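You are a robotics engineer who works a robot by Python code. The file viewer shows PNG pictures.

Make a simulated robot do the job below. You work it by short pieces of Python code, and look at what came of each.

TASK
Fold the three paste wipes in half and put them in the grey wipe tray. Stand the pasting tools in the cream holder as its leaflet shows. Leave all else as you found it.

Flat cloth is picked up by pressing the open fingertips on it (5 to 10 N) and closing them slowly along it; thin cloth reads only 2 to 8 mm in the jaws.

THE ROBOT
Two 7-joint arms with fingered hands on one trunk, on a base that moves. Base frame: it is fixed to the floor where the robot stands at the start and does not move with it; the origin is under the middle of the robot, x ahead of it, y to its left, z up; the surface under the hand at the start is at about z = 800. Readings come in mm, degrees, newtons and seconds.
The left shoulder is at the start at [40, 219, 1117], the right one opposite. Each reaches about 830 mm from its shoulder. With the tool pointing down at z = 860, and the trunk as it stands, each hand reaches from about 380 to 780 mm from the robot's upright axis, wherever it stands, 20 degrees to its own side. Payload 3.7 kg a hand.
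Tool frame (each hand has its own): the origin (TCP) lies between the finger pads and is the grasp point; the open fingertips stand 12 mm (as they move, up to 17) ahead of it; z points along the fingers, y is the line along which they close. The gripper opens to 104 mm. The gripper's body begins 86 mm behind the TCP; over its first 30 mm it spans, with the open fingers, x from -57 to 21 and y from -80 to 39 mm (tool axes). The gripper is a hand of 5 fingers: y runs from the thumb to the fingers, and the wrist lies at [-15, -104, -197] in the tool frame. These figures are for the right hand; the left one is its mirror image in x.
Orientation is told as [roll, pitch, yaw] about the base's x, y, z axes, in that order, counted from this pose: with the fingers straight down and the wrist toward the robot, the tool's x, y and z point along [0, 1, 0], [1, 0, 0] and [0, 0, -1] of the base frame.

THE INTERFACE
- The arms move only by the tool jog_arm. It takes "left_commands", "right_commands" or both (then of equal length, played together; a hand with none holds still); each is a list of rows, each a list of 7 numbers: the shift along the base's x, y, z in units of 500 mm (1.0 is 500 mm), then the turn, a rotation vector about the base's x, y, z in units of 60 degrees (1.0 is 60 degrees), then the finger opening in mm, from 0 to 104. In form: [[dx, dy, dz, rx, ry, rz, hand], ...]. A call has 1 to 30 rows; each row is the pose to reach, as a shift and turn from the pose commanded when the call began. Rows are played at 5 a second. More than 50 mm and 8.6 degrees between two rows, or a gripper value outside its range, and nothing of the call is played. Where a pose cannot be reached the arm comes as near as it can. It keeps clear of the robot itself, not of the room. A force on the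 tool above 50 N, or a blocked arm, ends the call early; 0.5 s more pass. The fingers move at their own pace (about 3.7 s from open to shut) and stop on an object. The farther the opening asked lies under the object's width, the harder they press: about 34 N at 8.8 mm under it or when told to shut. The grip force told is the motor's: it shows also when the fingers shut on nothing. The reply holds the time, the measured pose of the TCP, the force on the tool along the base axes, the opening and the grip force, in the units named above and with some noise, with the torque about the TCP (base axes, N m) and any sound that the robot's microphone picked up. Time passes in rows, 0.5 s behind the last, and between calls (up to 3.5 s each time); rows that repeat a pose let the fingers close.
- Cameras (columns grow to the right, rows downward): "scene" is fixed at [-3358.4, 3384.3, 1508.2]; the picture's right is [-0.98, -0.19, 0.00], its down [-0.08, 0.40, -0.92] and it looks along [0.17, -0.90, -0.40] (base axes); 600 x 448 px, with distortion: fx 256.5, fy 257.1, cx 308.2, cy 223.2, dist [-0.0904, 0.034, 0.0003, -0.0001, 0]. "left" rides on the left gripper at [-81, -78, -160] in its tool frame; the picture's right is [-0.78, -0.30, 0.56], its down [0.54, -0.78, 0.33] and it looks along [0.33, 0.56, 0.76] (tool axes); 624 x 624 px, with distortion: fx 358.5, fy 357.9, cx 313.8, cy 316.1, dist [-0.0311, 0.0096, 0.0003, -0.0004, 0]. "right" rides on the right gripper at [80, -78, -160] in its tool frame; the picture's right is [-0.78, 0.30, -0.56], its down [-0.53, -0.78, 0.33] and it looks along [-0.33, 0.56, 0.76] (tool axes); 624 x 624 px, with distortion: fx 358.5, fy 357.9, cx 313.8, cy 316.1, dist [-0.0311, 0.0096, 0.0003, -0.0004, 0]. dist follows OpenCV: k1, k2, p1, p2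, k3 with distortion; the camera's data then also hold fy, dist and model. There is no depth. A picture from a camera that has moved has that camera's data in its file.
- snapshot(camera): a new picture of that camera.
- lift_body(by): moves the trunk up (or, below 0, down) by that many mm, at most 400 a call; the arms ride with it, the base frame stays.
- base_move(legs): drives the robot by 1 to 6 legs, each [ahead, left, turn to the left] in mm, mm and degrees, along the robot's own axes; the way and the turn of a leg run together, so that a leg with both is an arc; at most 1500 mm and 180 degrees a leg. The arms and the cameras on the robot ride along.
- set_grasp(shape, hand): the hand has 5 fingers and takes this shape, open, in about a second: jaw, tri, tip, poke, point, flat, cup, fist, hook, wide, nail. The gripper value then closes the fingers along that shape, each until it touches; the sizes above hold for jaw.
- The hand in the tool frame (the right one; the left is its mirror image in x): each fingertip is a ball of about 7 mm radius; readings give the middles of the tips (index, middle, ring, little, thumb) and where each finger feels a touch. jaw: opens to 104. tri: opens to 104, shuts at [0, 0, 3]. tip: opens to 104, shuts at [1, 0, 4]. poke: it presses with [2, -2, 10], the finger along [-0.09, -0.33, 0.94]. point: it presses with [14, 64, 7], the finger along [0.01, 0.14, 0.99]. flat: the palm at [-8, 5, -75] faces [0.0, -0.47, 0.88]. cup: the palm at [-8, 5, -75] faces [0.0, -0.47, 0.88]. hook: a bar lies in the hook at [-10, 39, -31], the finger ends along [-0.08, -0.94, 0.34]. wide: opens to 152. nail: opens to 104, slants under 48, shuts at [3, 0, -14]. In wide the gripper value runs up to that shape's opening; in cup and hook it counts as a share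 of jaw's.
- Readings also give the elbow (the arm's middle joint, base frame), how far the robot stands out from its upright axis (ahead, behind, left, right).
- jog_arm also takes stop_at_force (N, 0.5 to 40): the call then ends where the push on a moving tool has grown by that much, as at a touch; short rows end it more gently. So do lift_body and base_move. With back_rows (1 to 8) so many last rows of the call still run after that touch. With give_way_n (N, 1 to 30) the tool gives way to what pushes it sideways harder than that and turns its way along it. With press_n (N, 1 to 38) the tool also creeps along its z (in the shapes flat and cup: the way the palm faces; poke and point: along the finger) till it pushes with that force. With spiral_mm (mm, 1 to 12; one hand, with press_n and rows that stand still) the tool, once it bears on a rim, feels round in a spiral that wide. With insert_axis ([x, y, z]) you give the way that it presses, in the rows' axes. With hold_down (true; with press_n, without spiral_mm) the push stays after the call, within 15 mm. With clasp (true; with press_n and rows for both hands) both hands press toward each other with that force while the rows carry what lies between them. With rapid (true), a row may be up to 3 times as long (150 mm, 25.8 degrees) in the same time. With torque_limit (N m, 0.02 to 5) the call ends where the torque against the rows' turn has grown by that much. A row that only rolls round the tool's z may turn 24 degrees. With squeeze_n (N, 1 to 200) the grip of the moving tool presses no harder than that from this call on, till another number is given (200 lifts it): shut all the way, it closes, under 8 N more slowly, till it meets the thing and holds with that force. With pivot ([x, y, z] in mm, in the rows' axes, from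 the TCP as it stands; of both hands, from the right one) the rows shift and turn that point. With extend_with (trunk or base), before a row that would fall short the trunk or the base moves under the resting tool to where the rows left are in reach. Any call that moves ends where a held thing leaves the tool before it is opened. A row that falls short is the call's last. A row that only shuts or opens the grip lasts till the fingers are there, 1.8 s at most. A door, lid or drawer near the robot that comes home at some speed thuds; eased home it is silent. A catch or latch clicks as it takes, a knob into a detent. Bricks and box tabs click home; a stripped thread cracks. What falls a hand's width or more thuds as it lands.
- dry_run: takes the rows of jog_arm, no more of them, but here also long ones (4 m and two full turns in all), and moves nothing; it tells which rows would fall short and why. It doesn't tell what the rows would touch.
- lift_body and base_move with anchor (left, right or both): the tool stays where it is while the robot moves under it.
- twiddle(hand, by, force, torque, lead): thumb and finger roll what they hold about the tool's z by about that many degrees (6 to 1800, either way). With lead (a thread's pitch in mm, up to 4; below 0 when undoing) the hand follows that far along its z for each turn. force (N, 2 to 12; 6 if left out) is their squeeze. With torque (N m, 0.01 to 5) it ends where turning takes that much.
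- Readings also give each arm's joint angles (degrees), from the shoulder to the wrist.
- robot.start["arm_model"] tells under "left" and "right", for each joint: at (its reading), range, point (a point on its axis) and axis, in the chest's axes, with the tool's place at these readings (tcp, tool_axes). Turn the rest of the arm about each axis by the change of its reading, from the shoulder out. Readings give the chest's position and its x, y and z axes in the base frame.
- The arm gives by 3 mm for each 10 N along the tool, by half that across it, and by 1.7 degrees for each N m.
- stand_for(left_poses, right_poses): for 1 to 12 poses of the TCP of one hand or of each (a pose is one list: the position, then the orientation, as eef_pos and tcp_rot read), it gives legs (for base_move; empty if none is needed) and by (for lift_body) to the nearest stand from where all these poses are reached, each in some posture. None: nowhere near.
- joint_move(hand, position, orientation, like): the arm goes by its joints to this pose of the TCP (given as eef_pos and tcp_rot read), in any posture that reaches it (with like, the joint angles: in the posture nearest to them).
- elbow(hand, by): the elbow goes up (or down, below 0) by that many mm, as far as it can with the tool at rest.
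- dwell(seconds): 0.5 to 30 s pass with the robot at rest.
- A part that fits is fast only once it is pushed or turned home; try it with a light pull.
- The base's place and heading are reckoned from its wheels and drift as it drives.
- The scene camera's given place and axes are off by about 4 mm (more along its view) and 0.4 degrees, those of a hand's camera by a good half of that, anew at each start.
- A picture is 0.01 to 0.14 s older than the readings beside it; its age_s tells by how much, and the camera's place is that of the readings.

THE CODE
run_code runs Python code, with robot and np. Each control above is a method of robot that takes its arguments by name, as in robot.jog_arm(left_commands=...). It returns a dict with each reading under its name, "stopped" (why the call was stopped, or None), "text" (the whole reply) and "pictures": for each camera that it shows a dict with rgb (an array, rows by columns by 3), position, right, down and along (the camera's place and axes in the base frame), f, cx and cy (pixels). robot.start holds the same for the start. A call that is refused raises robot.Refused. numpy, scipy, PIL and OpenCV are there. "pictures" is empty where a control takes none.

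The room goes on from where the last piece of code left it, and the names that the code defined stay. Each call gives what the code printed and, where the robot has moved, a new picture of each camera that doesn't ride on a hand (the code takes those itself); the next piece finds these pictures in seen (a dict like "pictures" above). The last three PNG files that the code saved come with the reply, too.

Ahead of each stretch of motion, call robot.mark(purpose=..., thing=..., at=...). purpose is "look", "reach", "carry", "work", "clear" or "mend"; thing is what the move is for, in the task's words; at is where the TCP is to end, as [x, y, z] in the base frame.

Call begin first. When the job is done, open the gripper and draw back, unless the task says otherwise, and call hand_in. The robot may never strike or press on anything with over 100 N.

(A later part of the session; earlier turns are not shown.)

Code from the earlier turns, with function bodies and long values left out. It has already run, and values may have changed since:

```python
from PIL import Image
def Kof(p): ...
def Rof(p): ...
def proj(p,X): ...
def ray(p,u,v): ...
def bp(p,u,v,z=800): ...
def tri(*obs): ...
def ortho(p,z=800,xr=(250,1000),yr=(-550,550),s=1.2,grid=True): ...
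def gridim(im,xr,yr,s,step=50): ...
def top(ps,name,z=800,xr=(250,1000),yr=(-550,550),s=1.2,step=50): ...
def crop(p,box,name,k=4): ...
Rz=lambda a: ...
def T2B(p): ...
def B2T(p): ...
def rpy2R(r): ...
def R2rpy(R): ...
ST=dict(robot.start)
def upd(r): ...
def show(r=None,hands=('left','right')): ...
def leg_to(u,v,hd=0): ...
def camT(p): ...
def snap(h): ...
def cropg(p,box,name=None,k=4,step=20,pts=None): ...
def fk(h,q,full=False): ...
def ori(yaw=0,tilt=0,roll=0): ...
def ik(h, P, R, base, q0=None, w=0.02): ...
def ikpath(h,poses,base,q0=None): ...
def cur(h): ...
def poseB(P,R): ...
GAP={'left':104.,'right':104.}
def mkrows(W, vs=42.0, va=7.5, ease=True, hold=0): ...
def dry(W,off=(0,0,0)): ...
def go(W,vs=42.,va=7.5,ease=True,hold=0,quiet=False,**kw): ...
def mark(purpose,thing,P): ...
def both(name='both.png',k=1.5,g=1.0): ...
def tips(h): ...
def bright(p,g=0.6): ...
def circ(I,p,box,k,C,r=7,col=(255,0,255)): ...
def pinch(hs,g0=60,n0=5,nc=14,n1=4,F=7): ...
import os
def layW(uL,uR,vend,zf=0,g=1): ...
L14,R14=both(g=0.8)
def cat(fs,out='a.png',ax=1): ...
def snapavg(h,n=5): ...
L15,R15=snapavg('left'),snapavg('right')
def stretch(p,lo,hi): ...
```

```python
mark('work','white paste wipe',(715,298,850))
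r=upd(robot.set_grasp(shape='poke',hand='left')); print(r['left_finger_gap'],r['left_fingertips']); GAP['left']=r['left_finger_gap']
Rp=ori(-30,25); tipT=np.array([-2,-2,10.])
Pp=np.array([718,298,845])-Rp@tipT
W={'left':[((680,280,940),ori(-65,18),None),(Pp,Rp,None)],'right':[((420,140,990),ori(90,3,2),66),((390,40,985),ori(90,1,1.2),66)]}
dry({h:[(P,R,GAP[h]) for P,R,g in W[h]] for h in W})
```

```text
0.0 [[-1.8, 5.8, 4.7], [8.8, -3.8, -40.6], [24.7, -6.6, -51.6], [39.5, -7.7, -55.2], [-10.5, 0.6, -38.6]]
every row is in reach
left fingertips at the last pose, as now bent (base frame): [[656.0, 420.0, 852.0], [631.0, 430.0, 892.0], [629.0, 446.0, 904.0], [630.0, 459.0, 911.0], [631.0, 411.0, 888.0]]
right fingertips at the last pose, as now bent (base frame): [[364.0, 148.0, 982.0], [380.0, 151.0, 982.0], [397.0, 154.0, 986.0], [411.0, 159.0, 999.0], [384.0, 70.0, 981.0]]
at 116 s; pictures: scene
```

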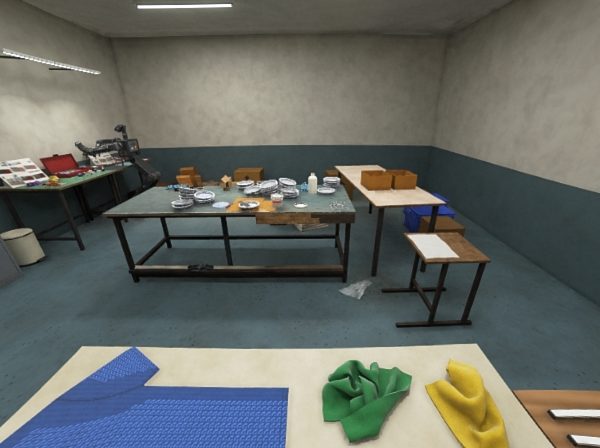

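```python
GAP['left']=104
Rp=ori(-90,20,0)
def ptip(): return tips('left')[0]
tl=np.array([-1.8,5.8,4.7])
Pp=np.array([719,298,842])-Rp@tl
go({'left':[((690,295,900),Rp,None),(Pp,Rp,None)],'right':[((445,200,985),ori(90,3,2),66),((420,150,985),ori(90,1,1.2),66)]},vs=30,hold=1)
print(ST['left_fingertips'],ptip())
L16=snapavg('left',3)
top(stretch(L16,40,210),'a.png',z=806,xr=(600,800),yr=(200,400),s=5,step=10)
```

```text
t 119.0 stopped None
left T [717.4 304.1 846.6] rpyT [ 20.    0.9 -89.5] F [0. 0. 0.] gap 0.0 grip 0.2 q [74.1, 19.0, -52.2, 29.4, 90.7, -72.1, -96.8]
right T [420.6 150.1 985.6] rpyT [-1.4 -1.2 89.9] F [0.1 0.2 0.2] gap 65.9 grip 0.0 q [98.0, 27.7, -86.9, 107.0, 104.9, -56.6, -12.4]
base T [ 28.5 105.7] -0.1 chest z 1115.2
  > left joints allow a turn about the tool's z of: [0.0, -190.0]
  > right joints allow a turn about the tool's z of: [190.0, -160.0]
[[-1.5, 1.8, 2.3], [8.7, -4.1, -47.0], [24.6, -7.0, -55.2], [36.9, -7.7, -61.7], [-6.4, -3.2, -41.1]] [716.8 302.3 843.9]
at 119 s; pictures: scene, a.png
```

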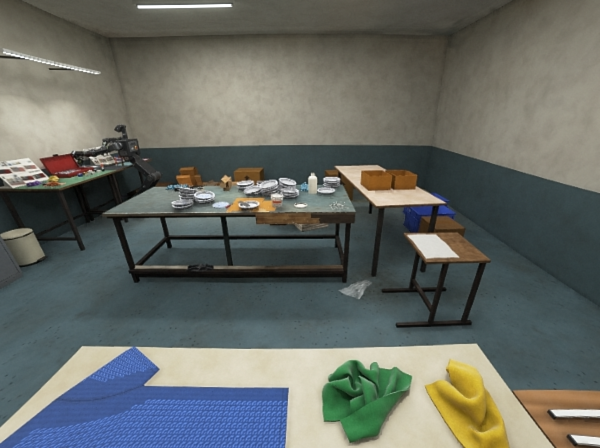

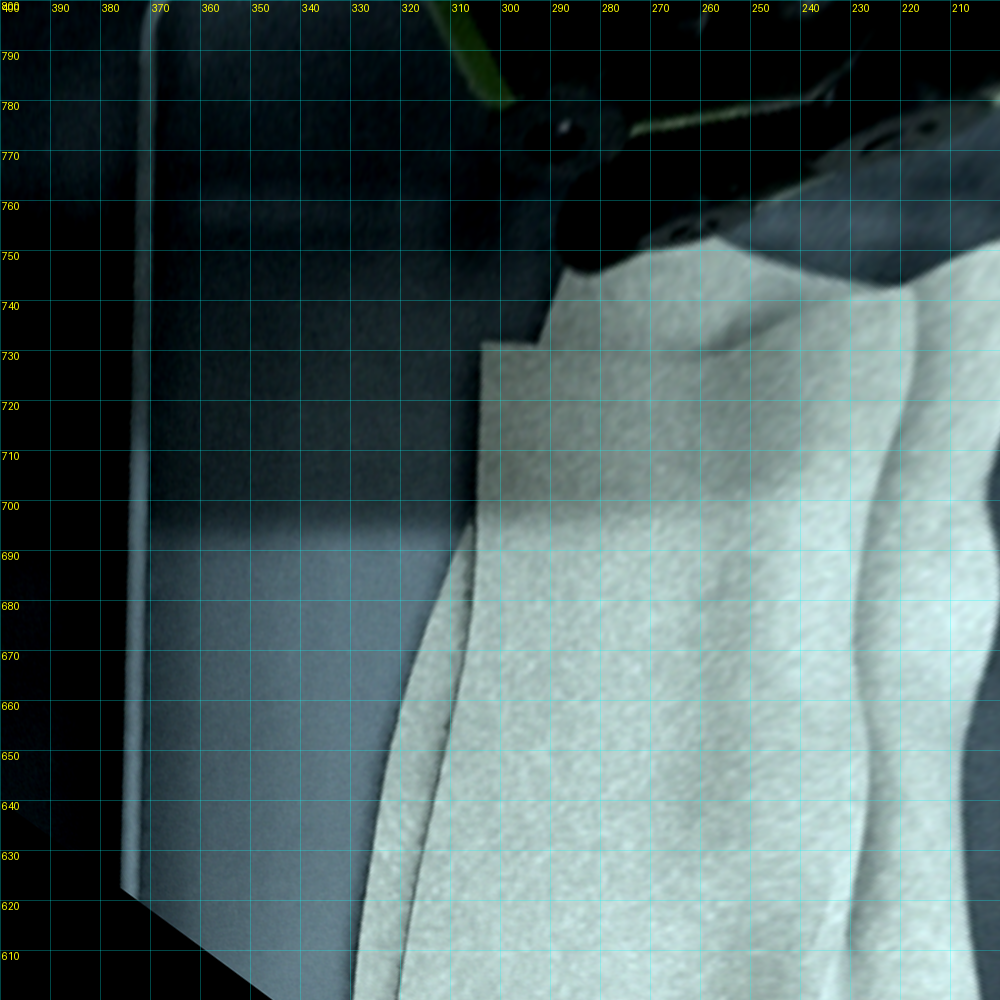

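```python
tl=np.array(ST['left_fingertips'][0]); Rp=ori(-90,28,0)
mark('work','white paste wipe',(748,299,813))
go({'left':[(np.array([724,299.5,821])-Rp@tl,Rp,None)]},vs=12,va=4,quiet=True)
r=go({'left':[(np.array([724,299.5,806])-Rp@tl,Rp,None)]},vs=2,ease=False,stop_at_force=1.8)
print(ptip())
L17=snapavg('left',2)
cropg(bright(L17,.6),(220,270,480,480),'a.png',4)
```

```text
t 122.2 stopped stopped in row 8 (left hand): the force on the tool changed by as much as was asked; the commanded pose now lies on the row's line, as far along as the tool got
left T [724.3 300.6 813.4] rpyT [ 28.    0.  -90.2] F [-0.6 -0.2  1.3] gap 0.0 grip 0.1 q [66.6, 21.9, -49.6, 37.6, 90.5, -63.0, -101.3]
base T [ 28.5 105.7] -0.1 chest z 1115.4
  > left joints allow a turn about the tool's z of: [10.0, -180.0]
  > stopped in row 8 (left hand): the force on the tool changed by as much as was asked; the commanded pose now lies on the row's line, as far along as the tool got
[723.7 300.  810. ]
at 122 s; pictures: scene, a.png
```

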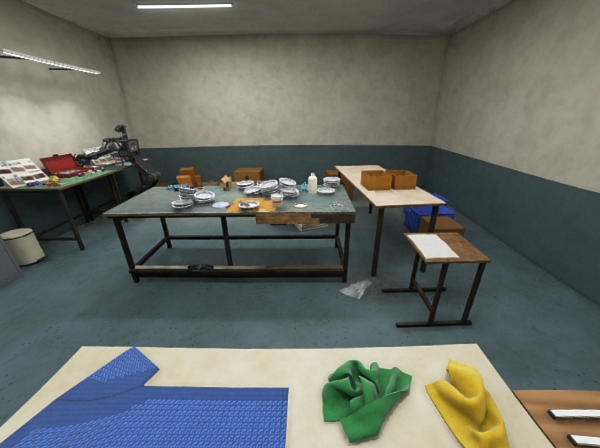

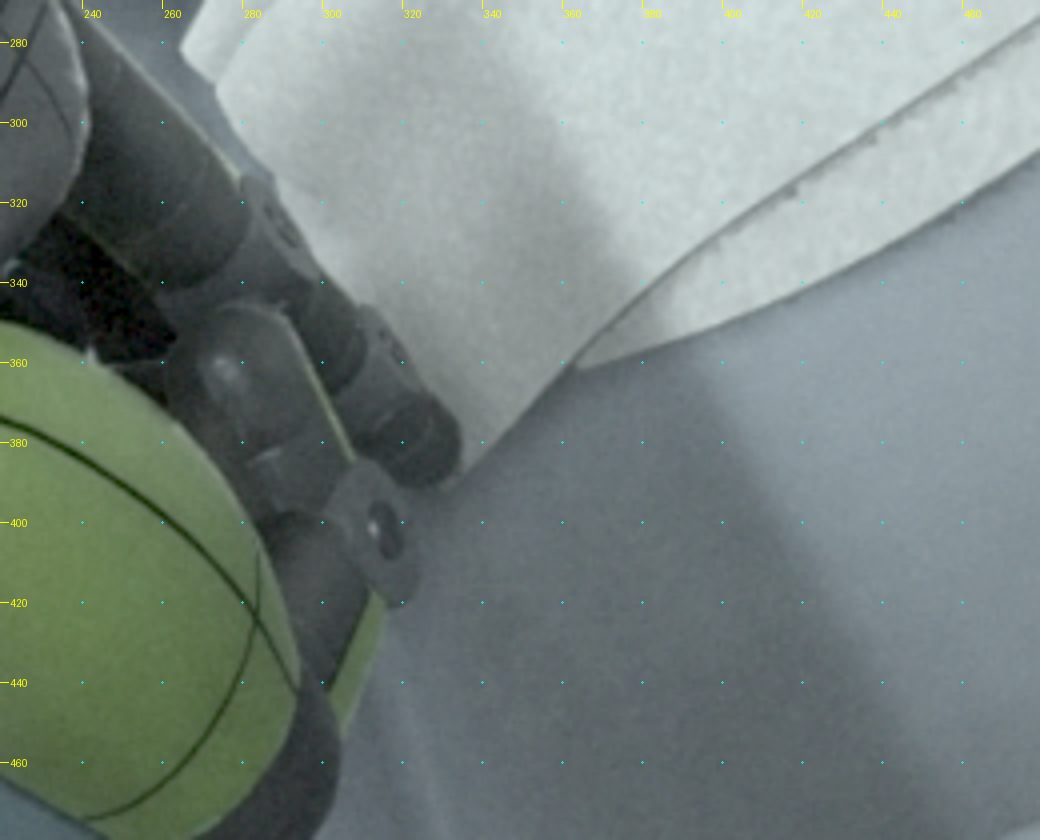

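```python
P,R=cur('left')
go({'left':[(P+[22,0,-0.2],None,None)]},vs=3,hold=1)
mark('clear','white paste wipe',(640,250,965))
go({'left':[(P+[20,0,25],None,None),((690,280,900),ori(-90,20),None),((620,235,970),ori(-90,12,-1),None)]},vs=32)
L18,R18=snapavg('left',2),snapavg('right',2)
top(bright(L18,.8),'a.png',z=805,xr=(430,830),yr=(130,430),s=2.5,step=25);top(R18,'b.png',z=806,xr=(430,830),yr=(130,430),s=2.5,step=25); cat(['a.png','b.png'])
```

```text
t 124.5 stopped None
left T [745.9 300.5 813. ] rpyT [ 28.1  -0.1 -90.2] F [-0.  -0.1 -0.2] gap 0.0 grip 0.1 q [74.6, 12.0, -47.5, 12.5, 92.4, -64.4, -115.3]
base T [ 28.5 105.7] -0.1 chest z 1115.4
  > left joints allow a turn about the tool's z of: [0.0, -50.0]
t 127.1 stopped None
left T [620.9 235.8 970.1] rpyT [ 11.6  -0.9 -89.8] F [ 0.1 -0.3  0. ] gap 0.0 grip 0.1 q [75.7, 29.1, -51.5, 69.1, 91.7, -83.8, -58.8]
base T [ 28.5 105.7] -0.1 chest z 1116.1
  > left joints allow a turn about the tool's z of: [60.0, -230.0]
at 127 s; pictures: scene, a.png
```

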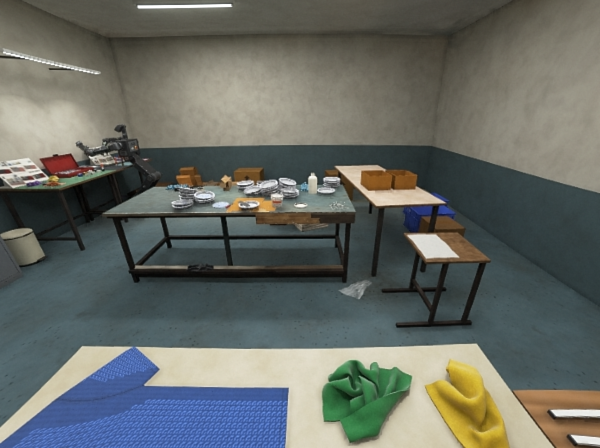

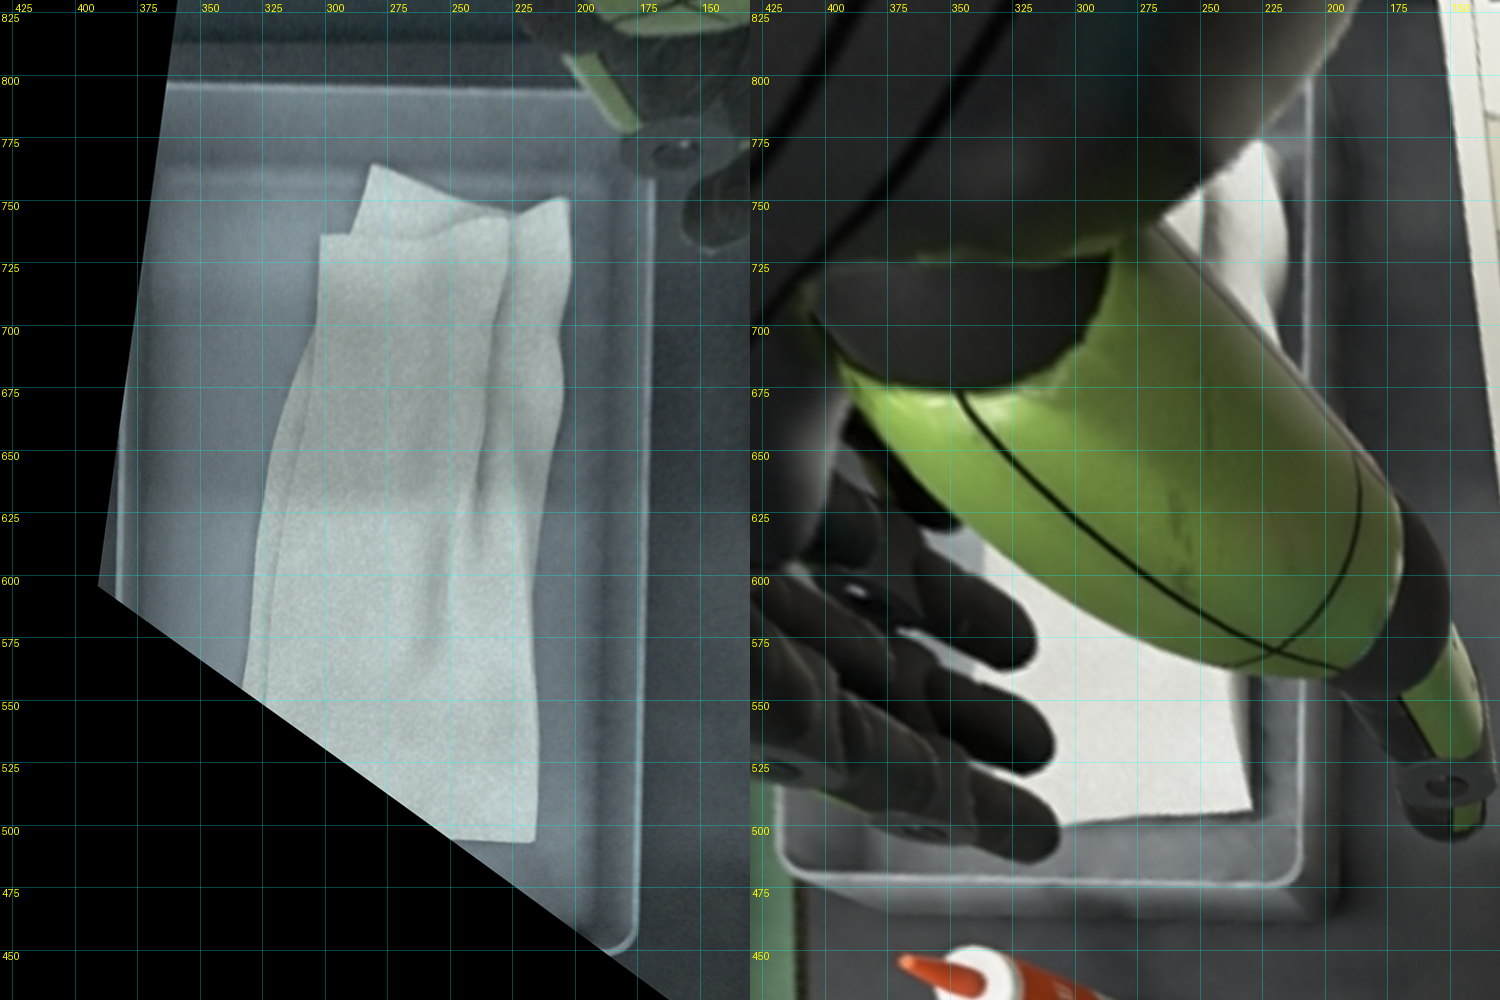

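```python
Rp=ori(-90,34,0)
mark('mend','white paste wipe',(748,298,813))
go({'left':[(np.array([700,290,870])-Rp@tl,ori(-90,30),None),(np.array([725,297.5,816])-Rp@tl,Rp,None)]},vs=32,hold=1)
print(ptip())
def rowT(d,rv=(0,0,0),g=0): return list(map(float,np.r_[T2B(d)/500,T2B(rv)/60,g]))
rows=[rowT((0,0,0),g=104)]*6+[rowT((x,0,0),g=104) for x in np.linspace(2.5,22,9)]+[rowT((22,0,0),g=104)]
r=upd(robot.jog_arm(left_commands=rows,press_n=2.5,insert_axis=[0,0,-1])); show(r,['left']); print(ptip())
L19=snapavg('left',2)
top(bright(L19,.7),'a.png',z=805,xr=(580,830),yr=(150,400),s=4,step=25)
```

```text
t 129.0 stopped None
left T [725.3 299.5 818.4] rpyT [ 34.3   0.1 -90.2] F [-0.  -0.1  0.1] gap 0.0 grip 0.0 q [61.5, 25.4, -46.4, 48.2, 86.9, -58.2, -99.9]
base T [ 28.6 105.7] -0.1 chest z 1116.1
  > left joints allow a turn about the tool's z of: [30.0, -120.0]
[723.7 300.1 814.8]
t 132.7 stopped None
left T [746.7 299.7 812.8] rpyT [ 34.3   0.  -90.1] F [-1.8  1.1  3.5] gap 0.0 grip 0.1 q [65.9, 19.3, -45.0, 33.4, 88.4, -58.8, -108.8]
base T [ 28.6 105.7] -0.1 chest z 1116.2
  > left_touch: [[-5.7, 4.5, 10.5], -, -, -, -]
  > left joints allow a turn about the tool's z of: [10.0, -120.0]
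[747.6 297.7 808.7]
at 133 s; pictures: scene, a.png
```

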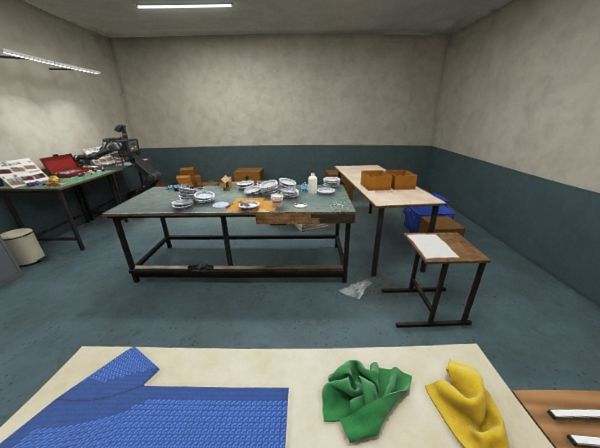

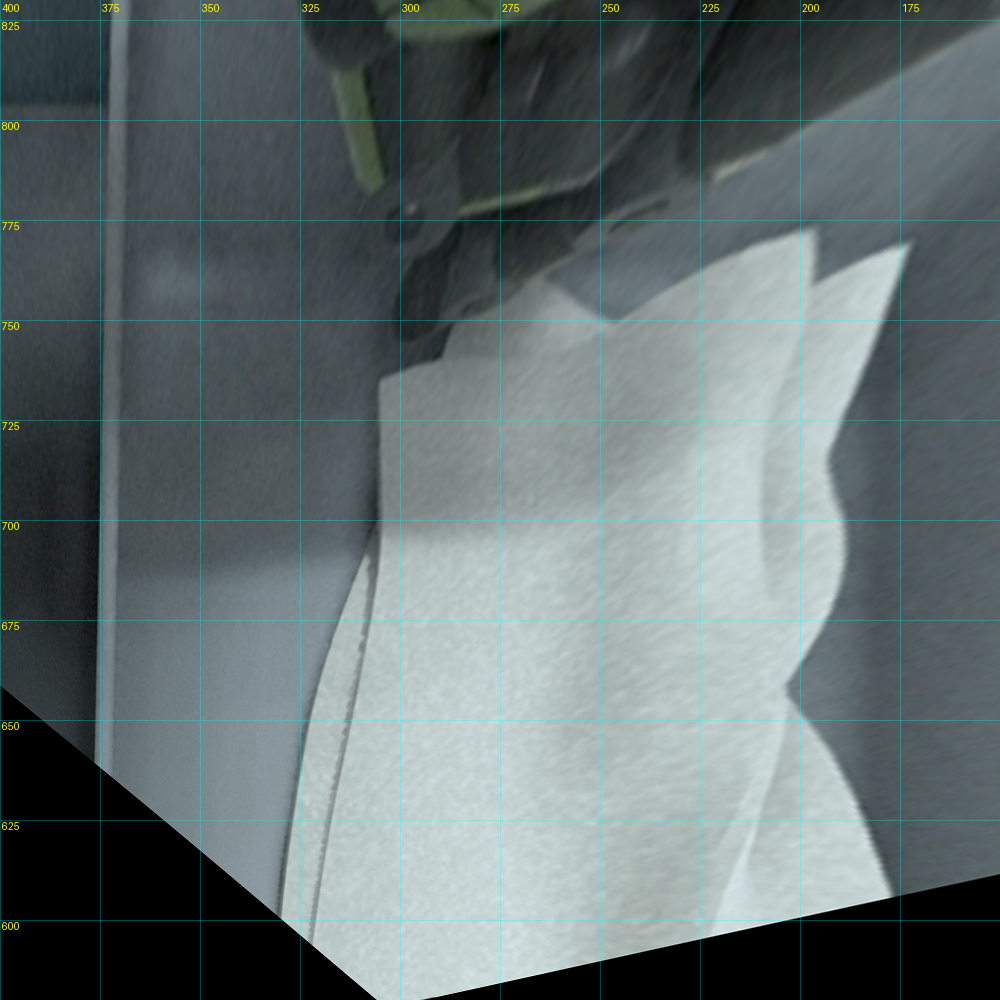

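```python
tl=np.array([-2.5,1.0,2.6])
mark('mend','white paste wipe',(738,286,815))
go({'left':[(np.array([742,296,826])-Rp@tl,Rp,None),(np.array([718,287,826])-Rp@tl,Rp,None),(np.array([714,286,817])-Rp@tl,Rp,None)]},vs=12,quiet=True)
print(ptip())
rows=[rowT((0,0,0),g=104)]*6+[rowT((x,0,0),g=104) for x in np.linspace(2,13,6)]+[rowT((13,0,0),g=104)]
r=upd(robot.jog_arm(left_commands=rows,press_n=3,insert_axis=[0,0,-1])); show(r,['left']); print(ptip())
L20=snapavg('left',2); R20=snapavg('right',2)
top(bright(L20,.7),'a.png',z=805,xr=(580,830),yr=(150,400),s=4,step=25)
top(R20,'b.png',z=806,xr=(430,830),yr=(130,430),s=2.5,step=25); cat(['a.png','b.png'])
```

```text
[715.  285.6 815.1]
t 137.3 stopped None
left T [727.6 286.3 813.4] rpyT [ 33.8   0.1 -90.2] F [-1.1  0.1  3.1] gap 0.0 grip 0.0 q [61.6, 23.1, -45.8, 46.4, 85.3, -58.0, -99.5]
base T [ 28.6 105.7] -0.1 chest z 1116.1
  > left joints allow a turn about the tool's z of: [30.0, -110.0]
[728.1 286.3 809.5]
at 137 s; pictures: scene, a.png
```

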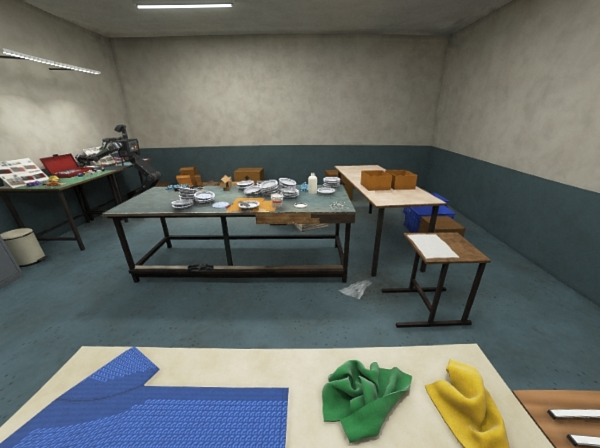

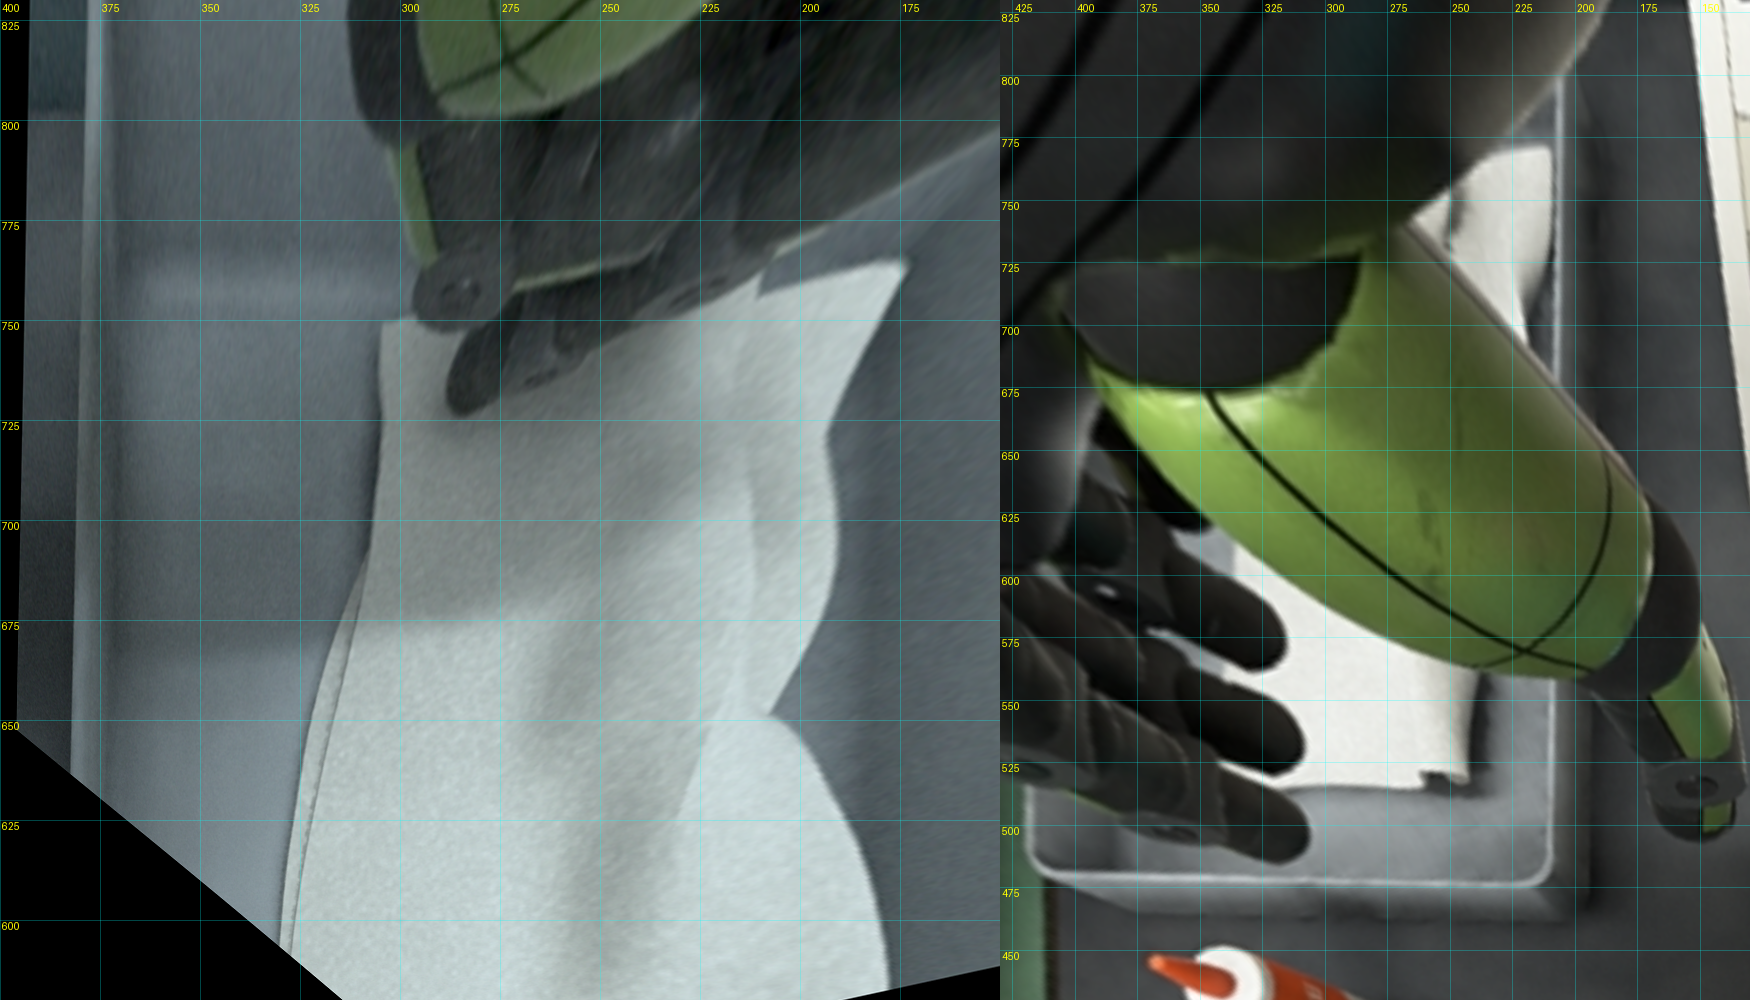

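```python
P,R=cur('left')
mark('clear','white paste wipe',(585,215,985))
go({'left':[(P+[0,0,22],None,None),((680,275,905),ori(-90,22),None),((590,262,985),ori(-90,6,-1),None)],'right':[(None,None,None),((420,200,985),None,None),((420,262,985),ori(90,1,1.2),None)]},vs=36) if False else go({'left':[(P+[0,0,22],None,None),((680,275,905),ori(-90,22),None),((590,240,985),ori(-90,6,-1),None)]},vs=36)
L21,R21=snapavg('left',2),snapavg('right',2)
top(bright(L21,.8),'a.png',z=805,xr=(430,830),yr=(130,430),s=2.5,step=25);top(R21,'b.png',z=806,xr=(430,830),yr=(130,430),s=2.5,step=25); cat(['a.png','b.png'])
```

```text
t 139.4 stopped None
left T [589.9 240.4 984.1] rpyT [  6.   -0.8 -90. ] F [ 0.3 -0.4 -0.1] gap 0.0 grip 0.1 q [74.8, 29.6, -47.4, 72.4, 92.7, -90.9, -53.2]
base T [ 28.5 105.7] -0.1 chest z 1115.2
  > left joints allow a turn about the tool's z of: [60.0, -240.0]
at 139 s; pictures: scene, a.png
```

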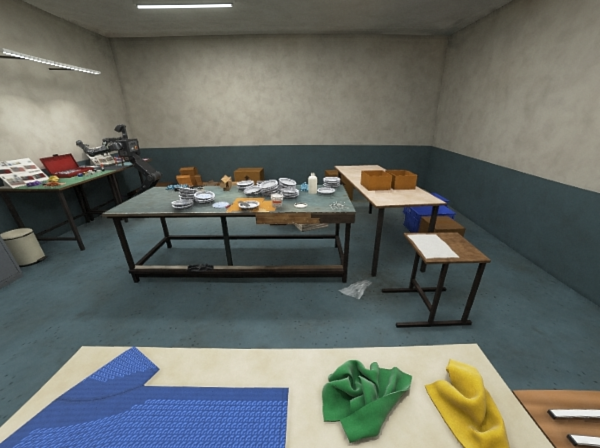

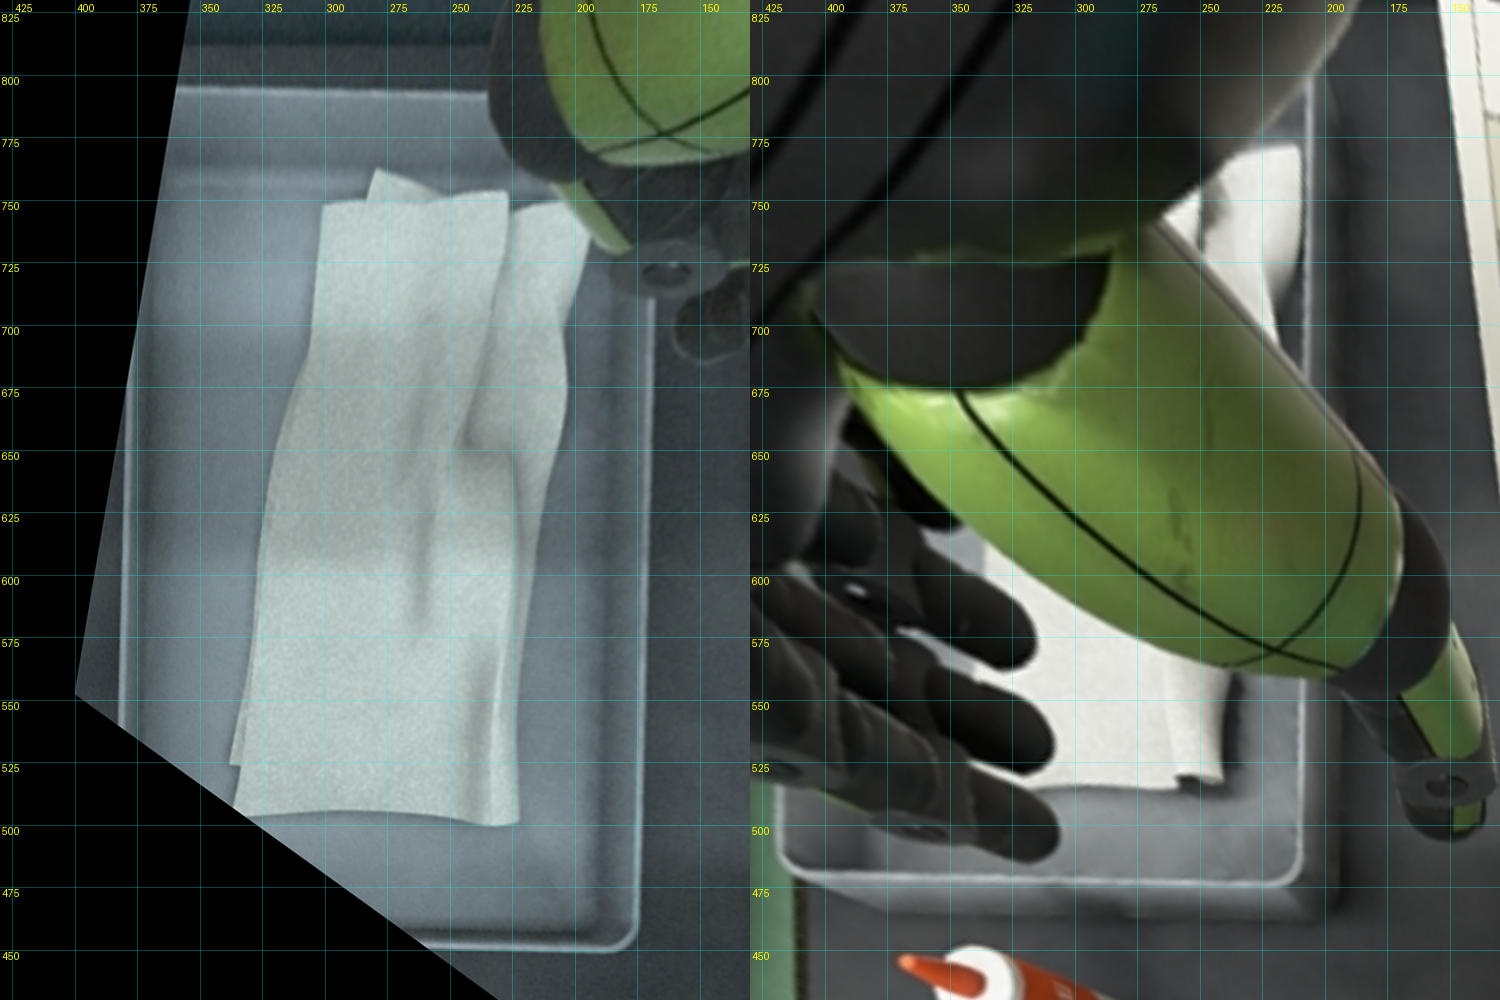

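```python
mark('reach','teal paste wipe',(338,-66,862))
r=upd(robot.set_grasp(shape='jaw',hand='left')); GAP['left']=104
r=upd(robot.base_move(legs=[leg_to(-170,-70)])); show(r)
W={'left':[((352,-25,940),ori(-90,2,-1.2),70),((345,-68,868),ori(-90,1,-1.3),62)],'right':[((190,-45,935),ori(90,1,1.3),62),((174,-55,868),ori(90,1,1.3),62)]}
dry(W)
go(W,vs=36,hold=1)
L22,R22=both()
top(L22,'a.png',z=799,xr=(100,450),yr=(-225,125),s=2.6,step=25); top(R22,'b.png',z=802,xr=(100,450),yr=(-225,125),s=2.6,step=25); cat(['a.png','b.png'])
print(ST['left_fingertips'],ST['right_fingertips'])
```

```text
t 142.7 stopped None
left T [393.3  65.5 984.8] rpyT [  6.   -0.8 -90.1] F [ 0.1 -0.1  0.1] gap 101.8 grip 0.0 q [74.7, 29.6, -47.3, 72.5, 92.7, -90.9, -53.2]
right T [224.2 -25.2 985.9] rpyT [-1.5 -1.2 89.9] F [-0.   0.3 -0.4] gap 65.9 grip 0.2 q [98.0, 27.7, -86.9, 107.0, 104.9, -56.6, -12.4]
base T [-164.6  -66.2] -0.5 chest z 1115.3
every row is in reach
left fingertips at the last pose, as now bent (base frame): [[357.0, -62.0, 865.0], [374.0, -60.0, 865.0], [390.0, -57.0, 868.0], [404.0, -50.0, 887.0], [342.0, 54.0, 864.0]]
right fingertips at the last pose, as now bent (base frame): [[169.0, 17.0, 864.0], [186.0, 20.0, 865.0], [202.0, 23.0, 869.0], [216.0, 27.0, 881.0], [190.0, -62.0, 863.0]]
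t 145.2 stopped None
left T [346.1 -67.8 868.1] rpyT [  2.   -0.7 -90. ] F [-0.2 -0.4  0.1] gap 64.0 grip 0.1 q [62.7, 18.9, -55.1, 80.1, 81.9, -77.8, -41.2]
right T [175.6 -54.  867.8] rpyT [-1.  -1.2 90.1] F [0.4 0.1 0. ] gap 62.0 grip 0.1 q [87.0, 34.6, -97.2, 120.2, 85.7, -45.4, -5.7]
base T [-164.6  -66.2] -0.5 chest z 1115.8
  > left joints allow a turn about the tool's z of: [80.0, -110.0]
  > right joints allow a turn about the tool's z of: [150.0, -180.0]
[[-6.1, 38.4, 3.5], [11.5, 38.4, 3.9], [26.8, 38.7, 0.7], [42.6, 39.7, -11.9], [-0.1, -39.1, 2.5]] [[5.6, 38.1, 3.8], [-11.5, 38.2, 3.9], [-27.6, 38.9, -0.3], [-43.0, 41.8, -12.2], [0.1, -39.5, 3.1]]
at 145 s; pictures: scene, both.png, a.png
```

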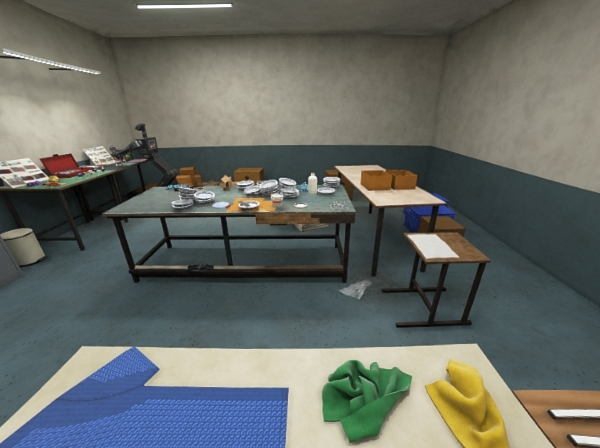

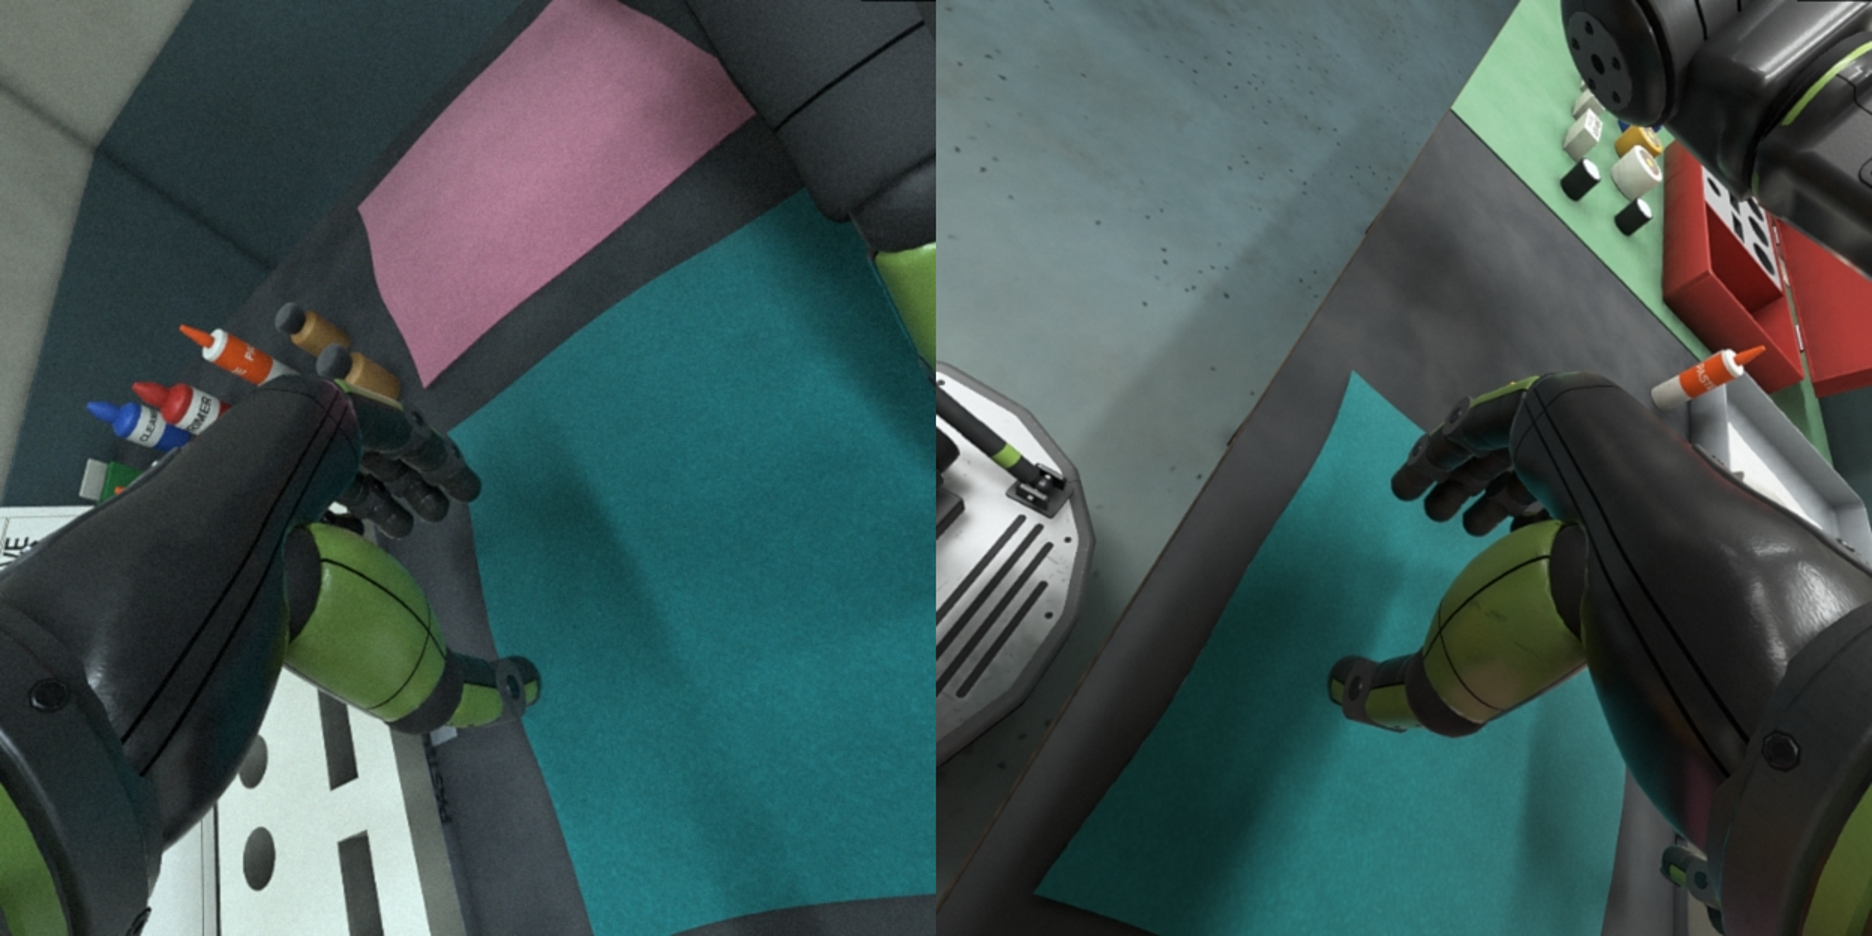

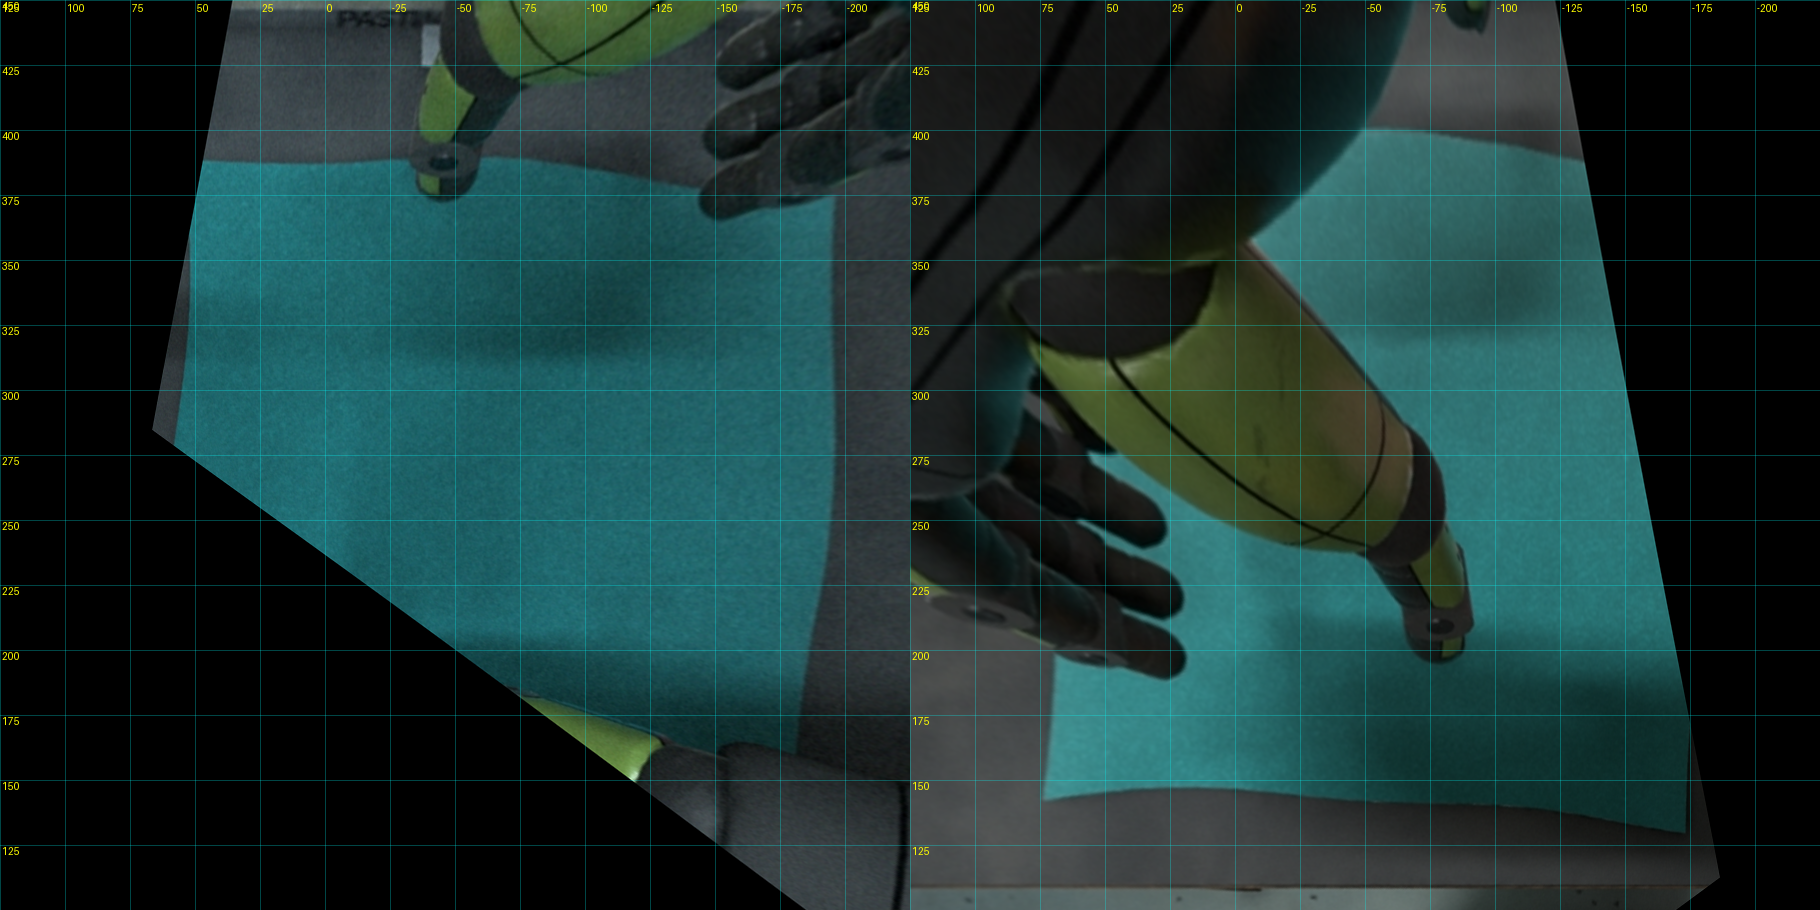

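```python
def oriz(yaw,tilt,roll,dz): return Rz(dz)@ori(yaw,tilt,roll)
def pinch2(g0=62,F=7):
    gs=[g0]*5+list(np.linspace(g0,1,15)[1:])+[1]*2
    r=upd(robot.jog_arm(**{h+'_commands':[[0,0,0,0,0,0,float(g)] for g in gs] for h in ('left','right')},press_n=F,squeeze_n=12))
    GAP['left']=GAP['right']=1
    show(r); print(ST['left_fingertips'],ST['right_fingertips'])
mark('work','teal paste wipe',(347,-71,811))
go({'left':[((347,-71.5,816),oriz(-90,1,-1.5,-4),62)],'right':[((175,-52,818),oriz(90,1,1.3,-4),62)]},vs=18,hold=1)
pinch2()
L23,R23=both(g=0.8)
top(bright(L23,.8),'a.png',z=799,xr=(100,450),yr=(-225,125),s=2.6,step=25); top(bright(R23,.8),'b.png',z=802,xr=(100,450),yr=(-225,125),s=2.6,step=25); cat(['a.png','b.png'])
```

```text
t 146.5 stopped None
left T [346.8 -71.3 815.6] rpyT [  1.1  -1.7 -93.9] F [ 0.2 -0.4  0.1] gap 64.0 grip 0.0 q [58.6, 16.9, -55.9, 73.7, 82.7, -75.3, -51.1]
right T [174.1 -52.6 817.4] rpyT [-1.1 -1.3 86.1] F [ 0.1  0.3 -0.1] gap 62.4 grip 0.0 q [80.7, 33.9, -100.6, 119.4, 72.8, -42.0, 2.0]
base T [-164.6  -66.2] -0.5 chest z 1115.8
  > left joints allow a turn about the tool's z of: [60.0, -220.0]
  > right joints allow a turn about the tool's z of: [150.0, -180.0]
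t 148.8 stopped stopped in row 6 (right hand): the held thing left the tool; the commanded pose is now the measured one
left T [348.4 -69.5 810.5] rpyT [  1.1  -1.1 -93.7] F [ 0.2 -1.5  1.4] gap 60.1 grip 0.0 q [58.4, 16.8, -56.2, 73.1, 82.2, -75.2, -51.4]
right T [176.  -53.4 812.2] rpyT [-1.1 -0.6 85.9] F [-0.5  0.9  1.4] gap 57.3 grip 0.0 q [80.4, 33.5, -100.9, 118.7, 72.6, -42.3, 1.9]
base T [-164.6  -66.2] -0.5 chest z 1115.8
  > left joints allow a turn about the tool's z of: [60.0, -210.0]
  > right joints allow a turn about the tool's z of: [150.0, -180.0]
  > stopped in row 6 (right hand): the held thing left the tool; the commanded pose is now the measured one
[[-5.9, 36.1, 3.6], [11.2, 36.6, 4.3], [27.7, 36.7, 0.0], [43.2, 39.9, -11.3], [1.0, -39.3, 3.1]] [[6.0, 35.8, 3.3], [-10.6, 36.8, 4.4], [-27.8, 35.6, -0.7], [-43.3, 37.6, -12.4], [0.0, -36.3, 2.8]]
at 149 s; pictures: scene, both.png, a.png
```

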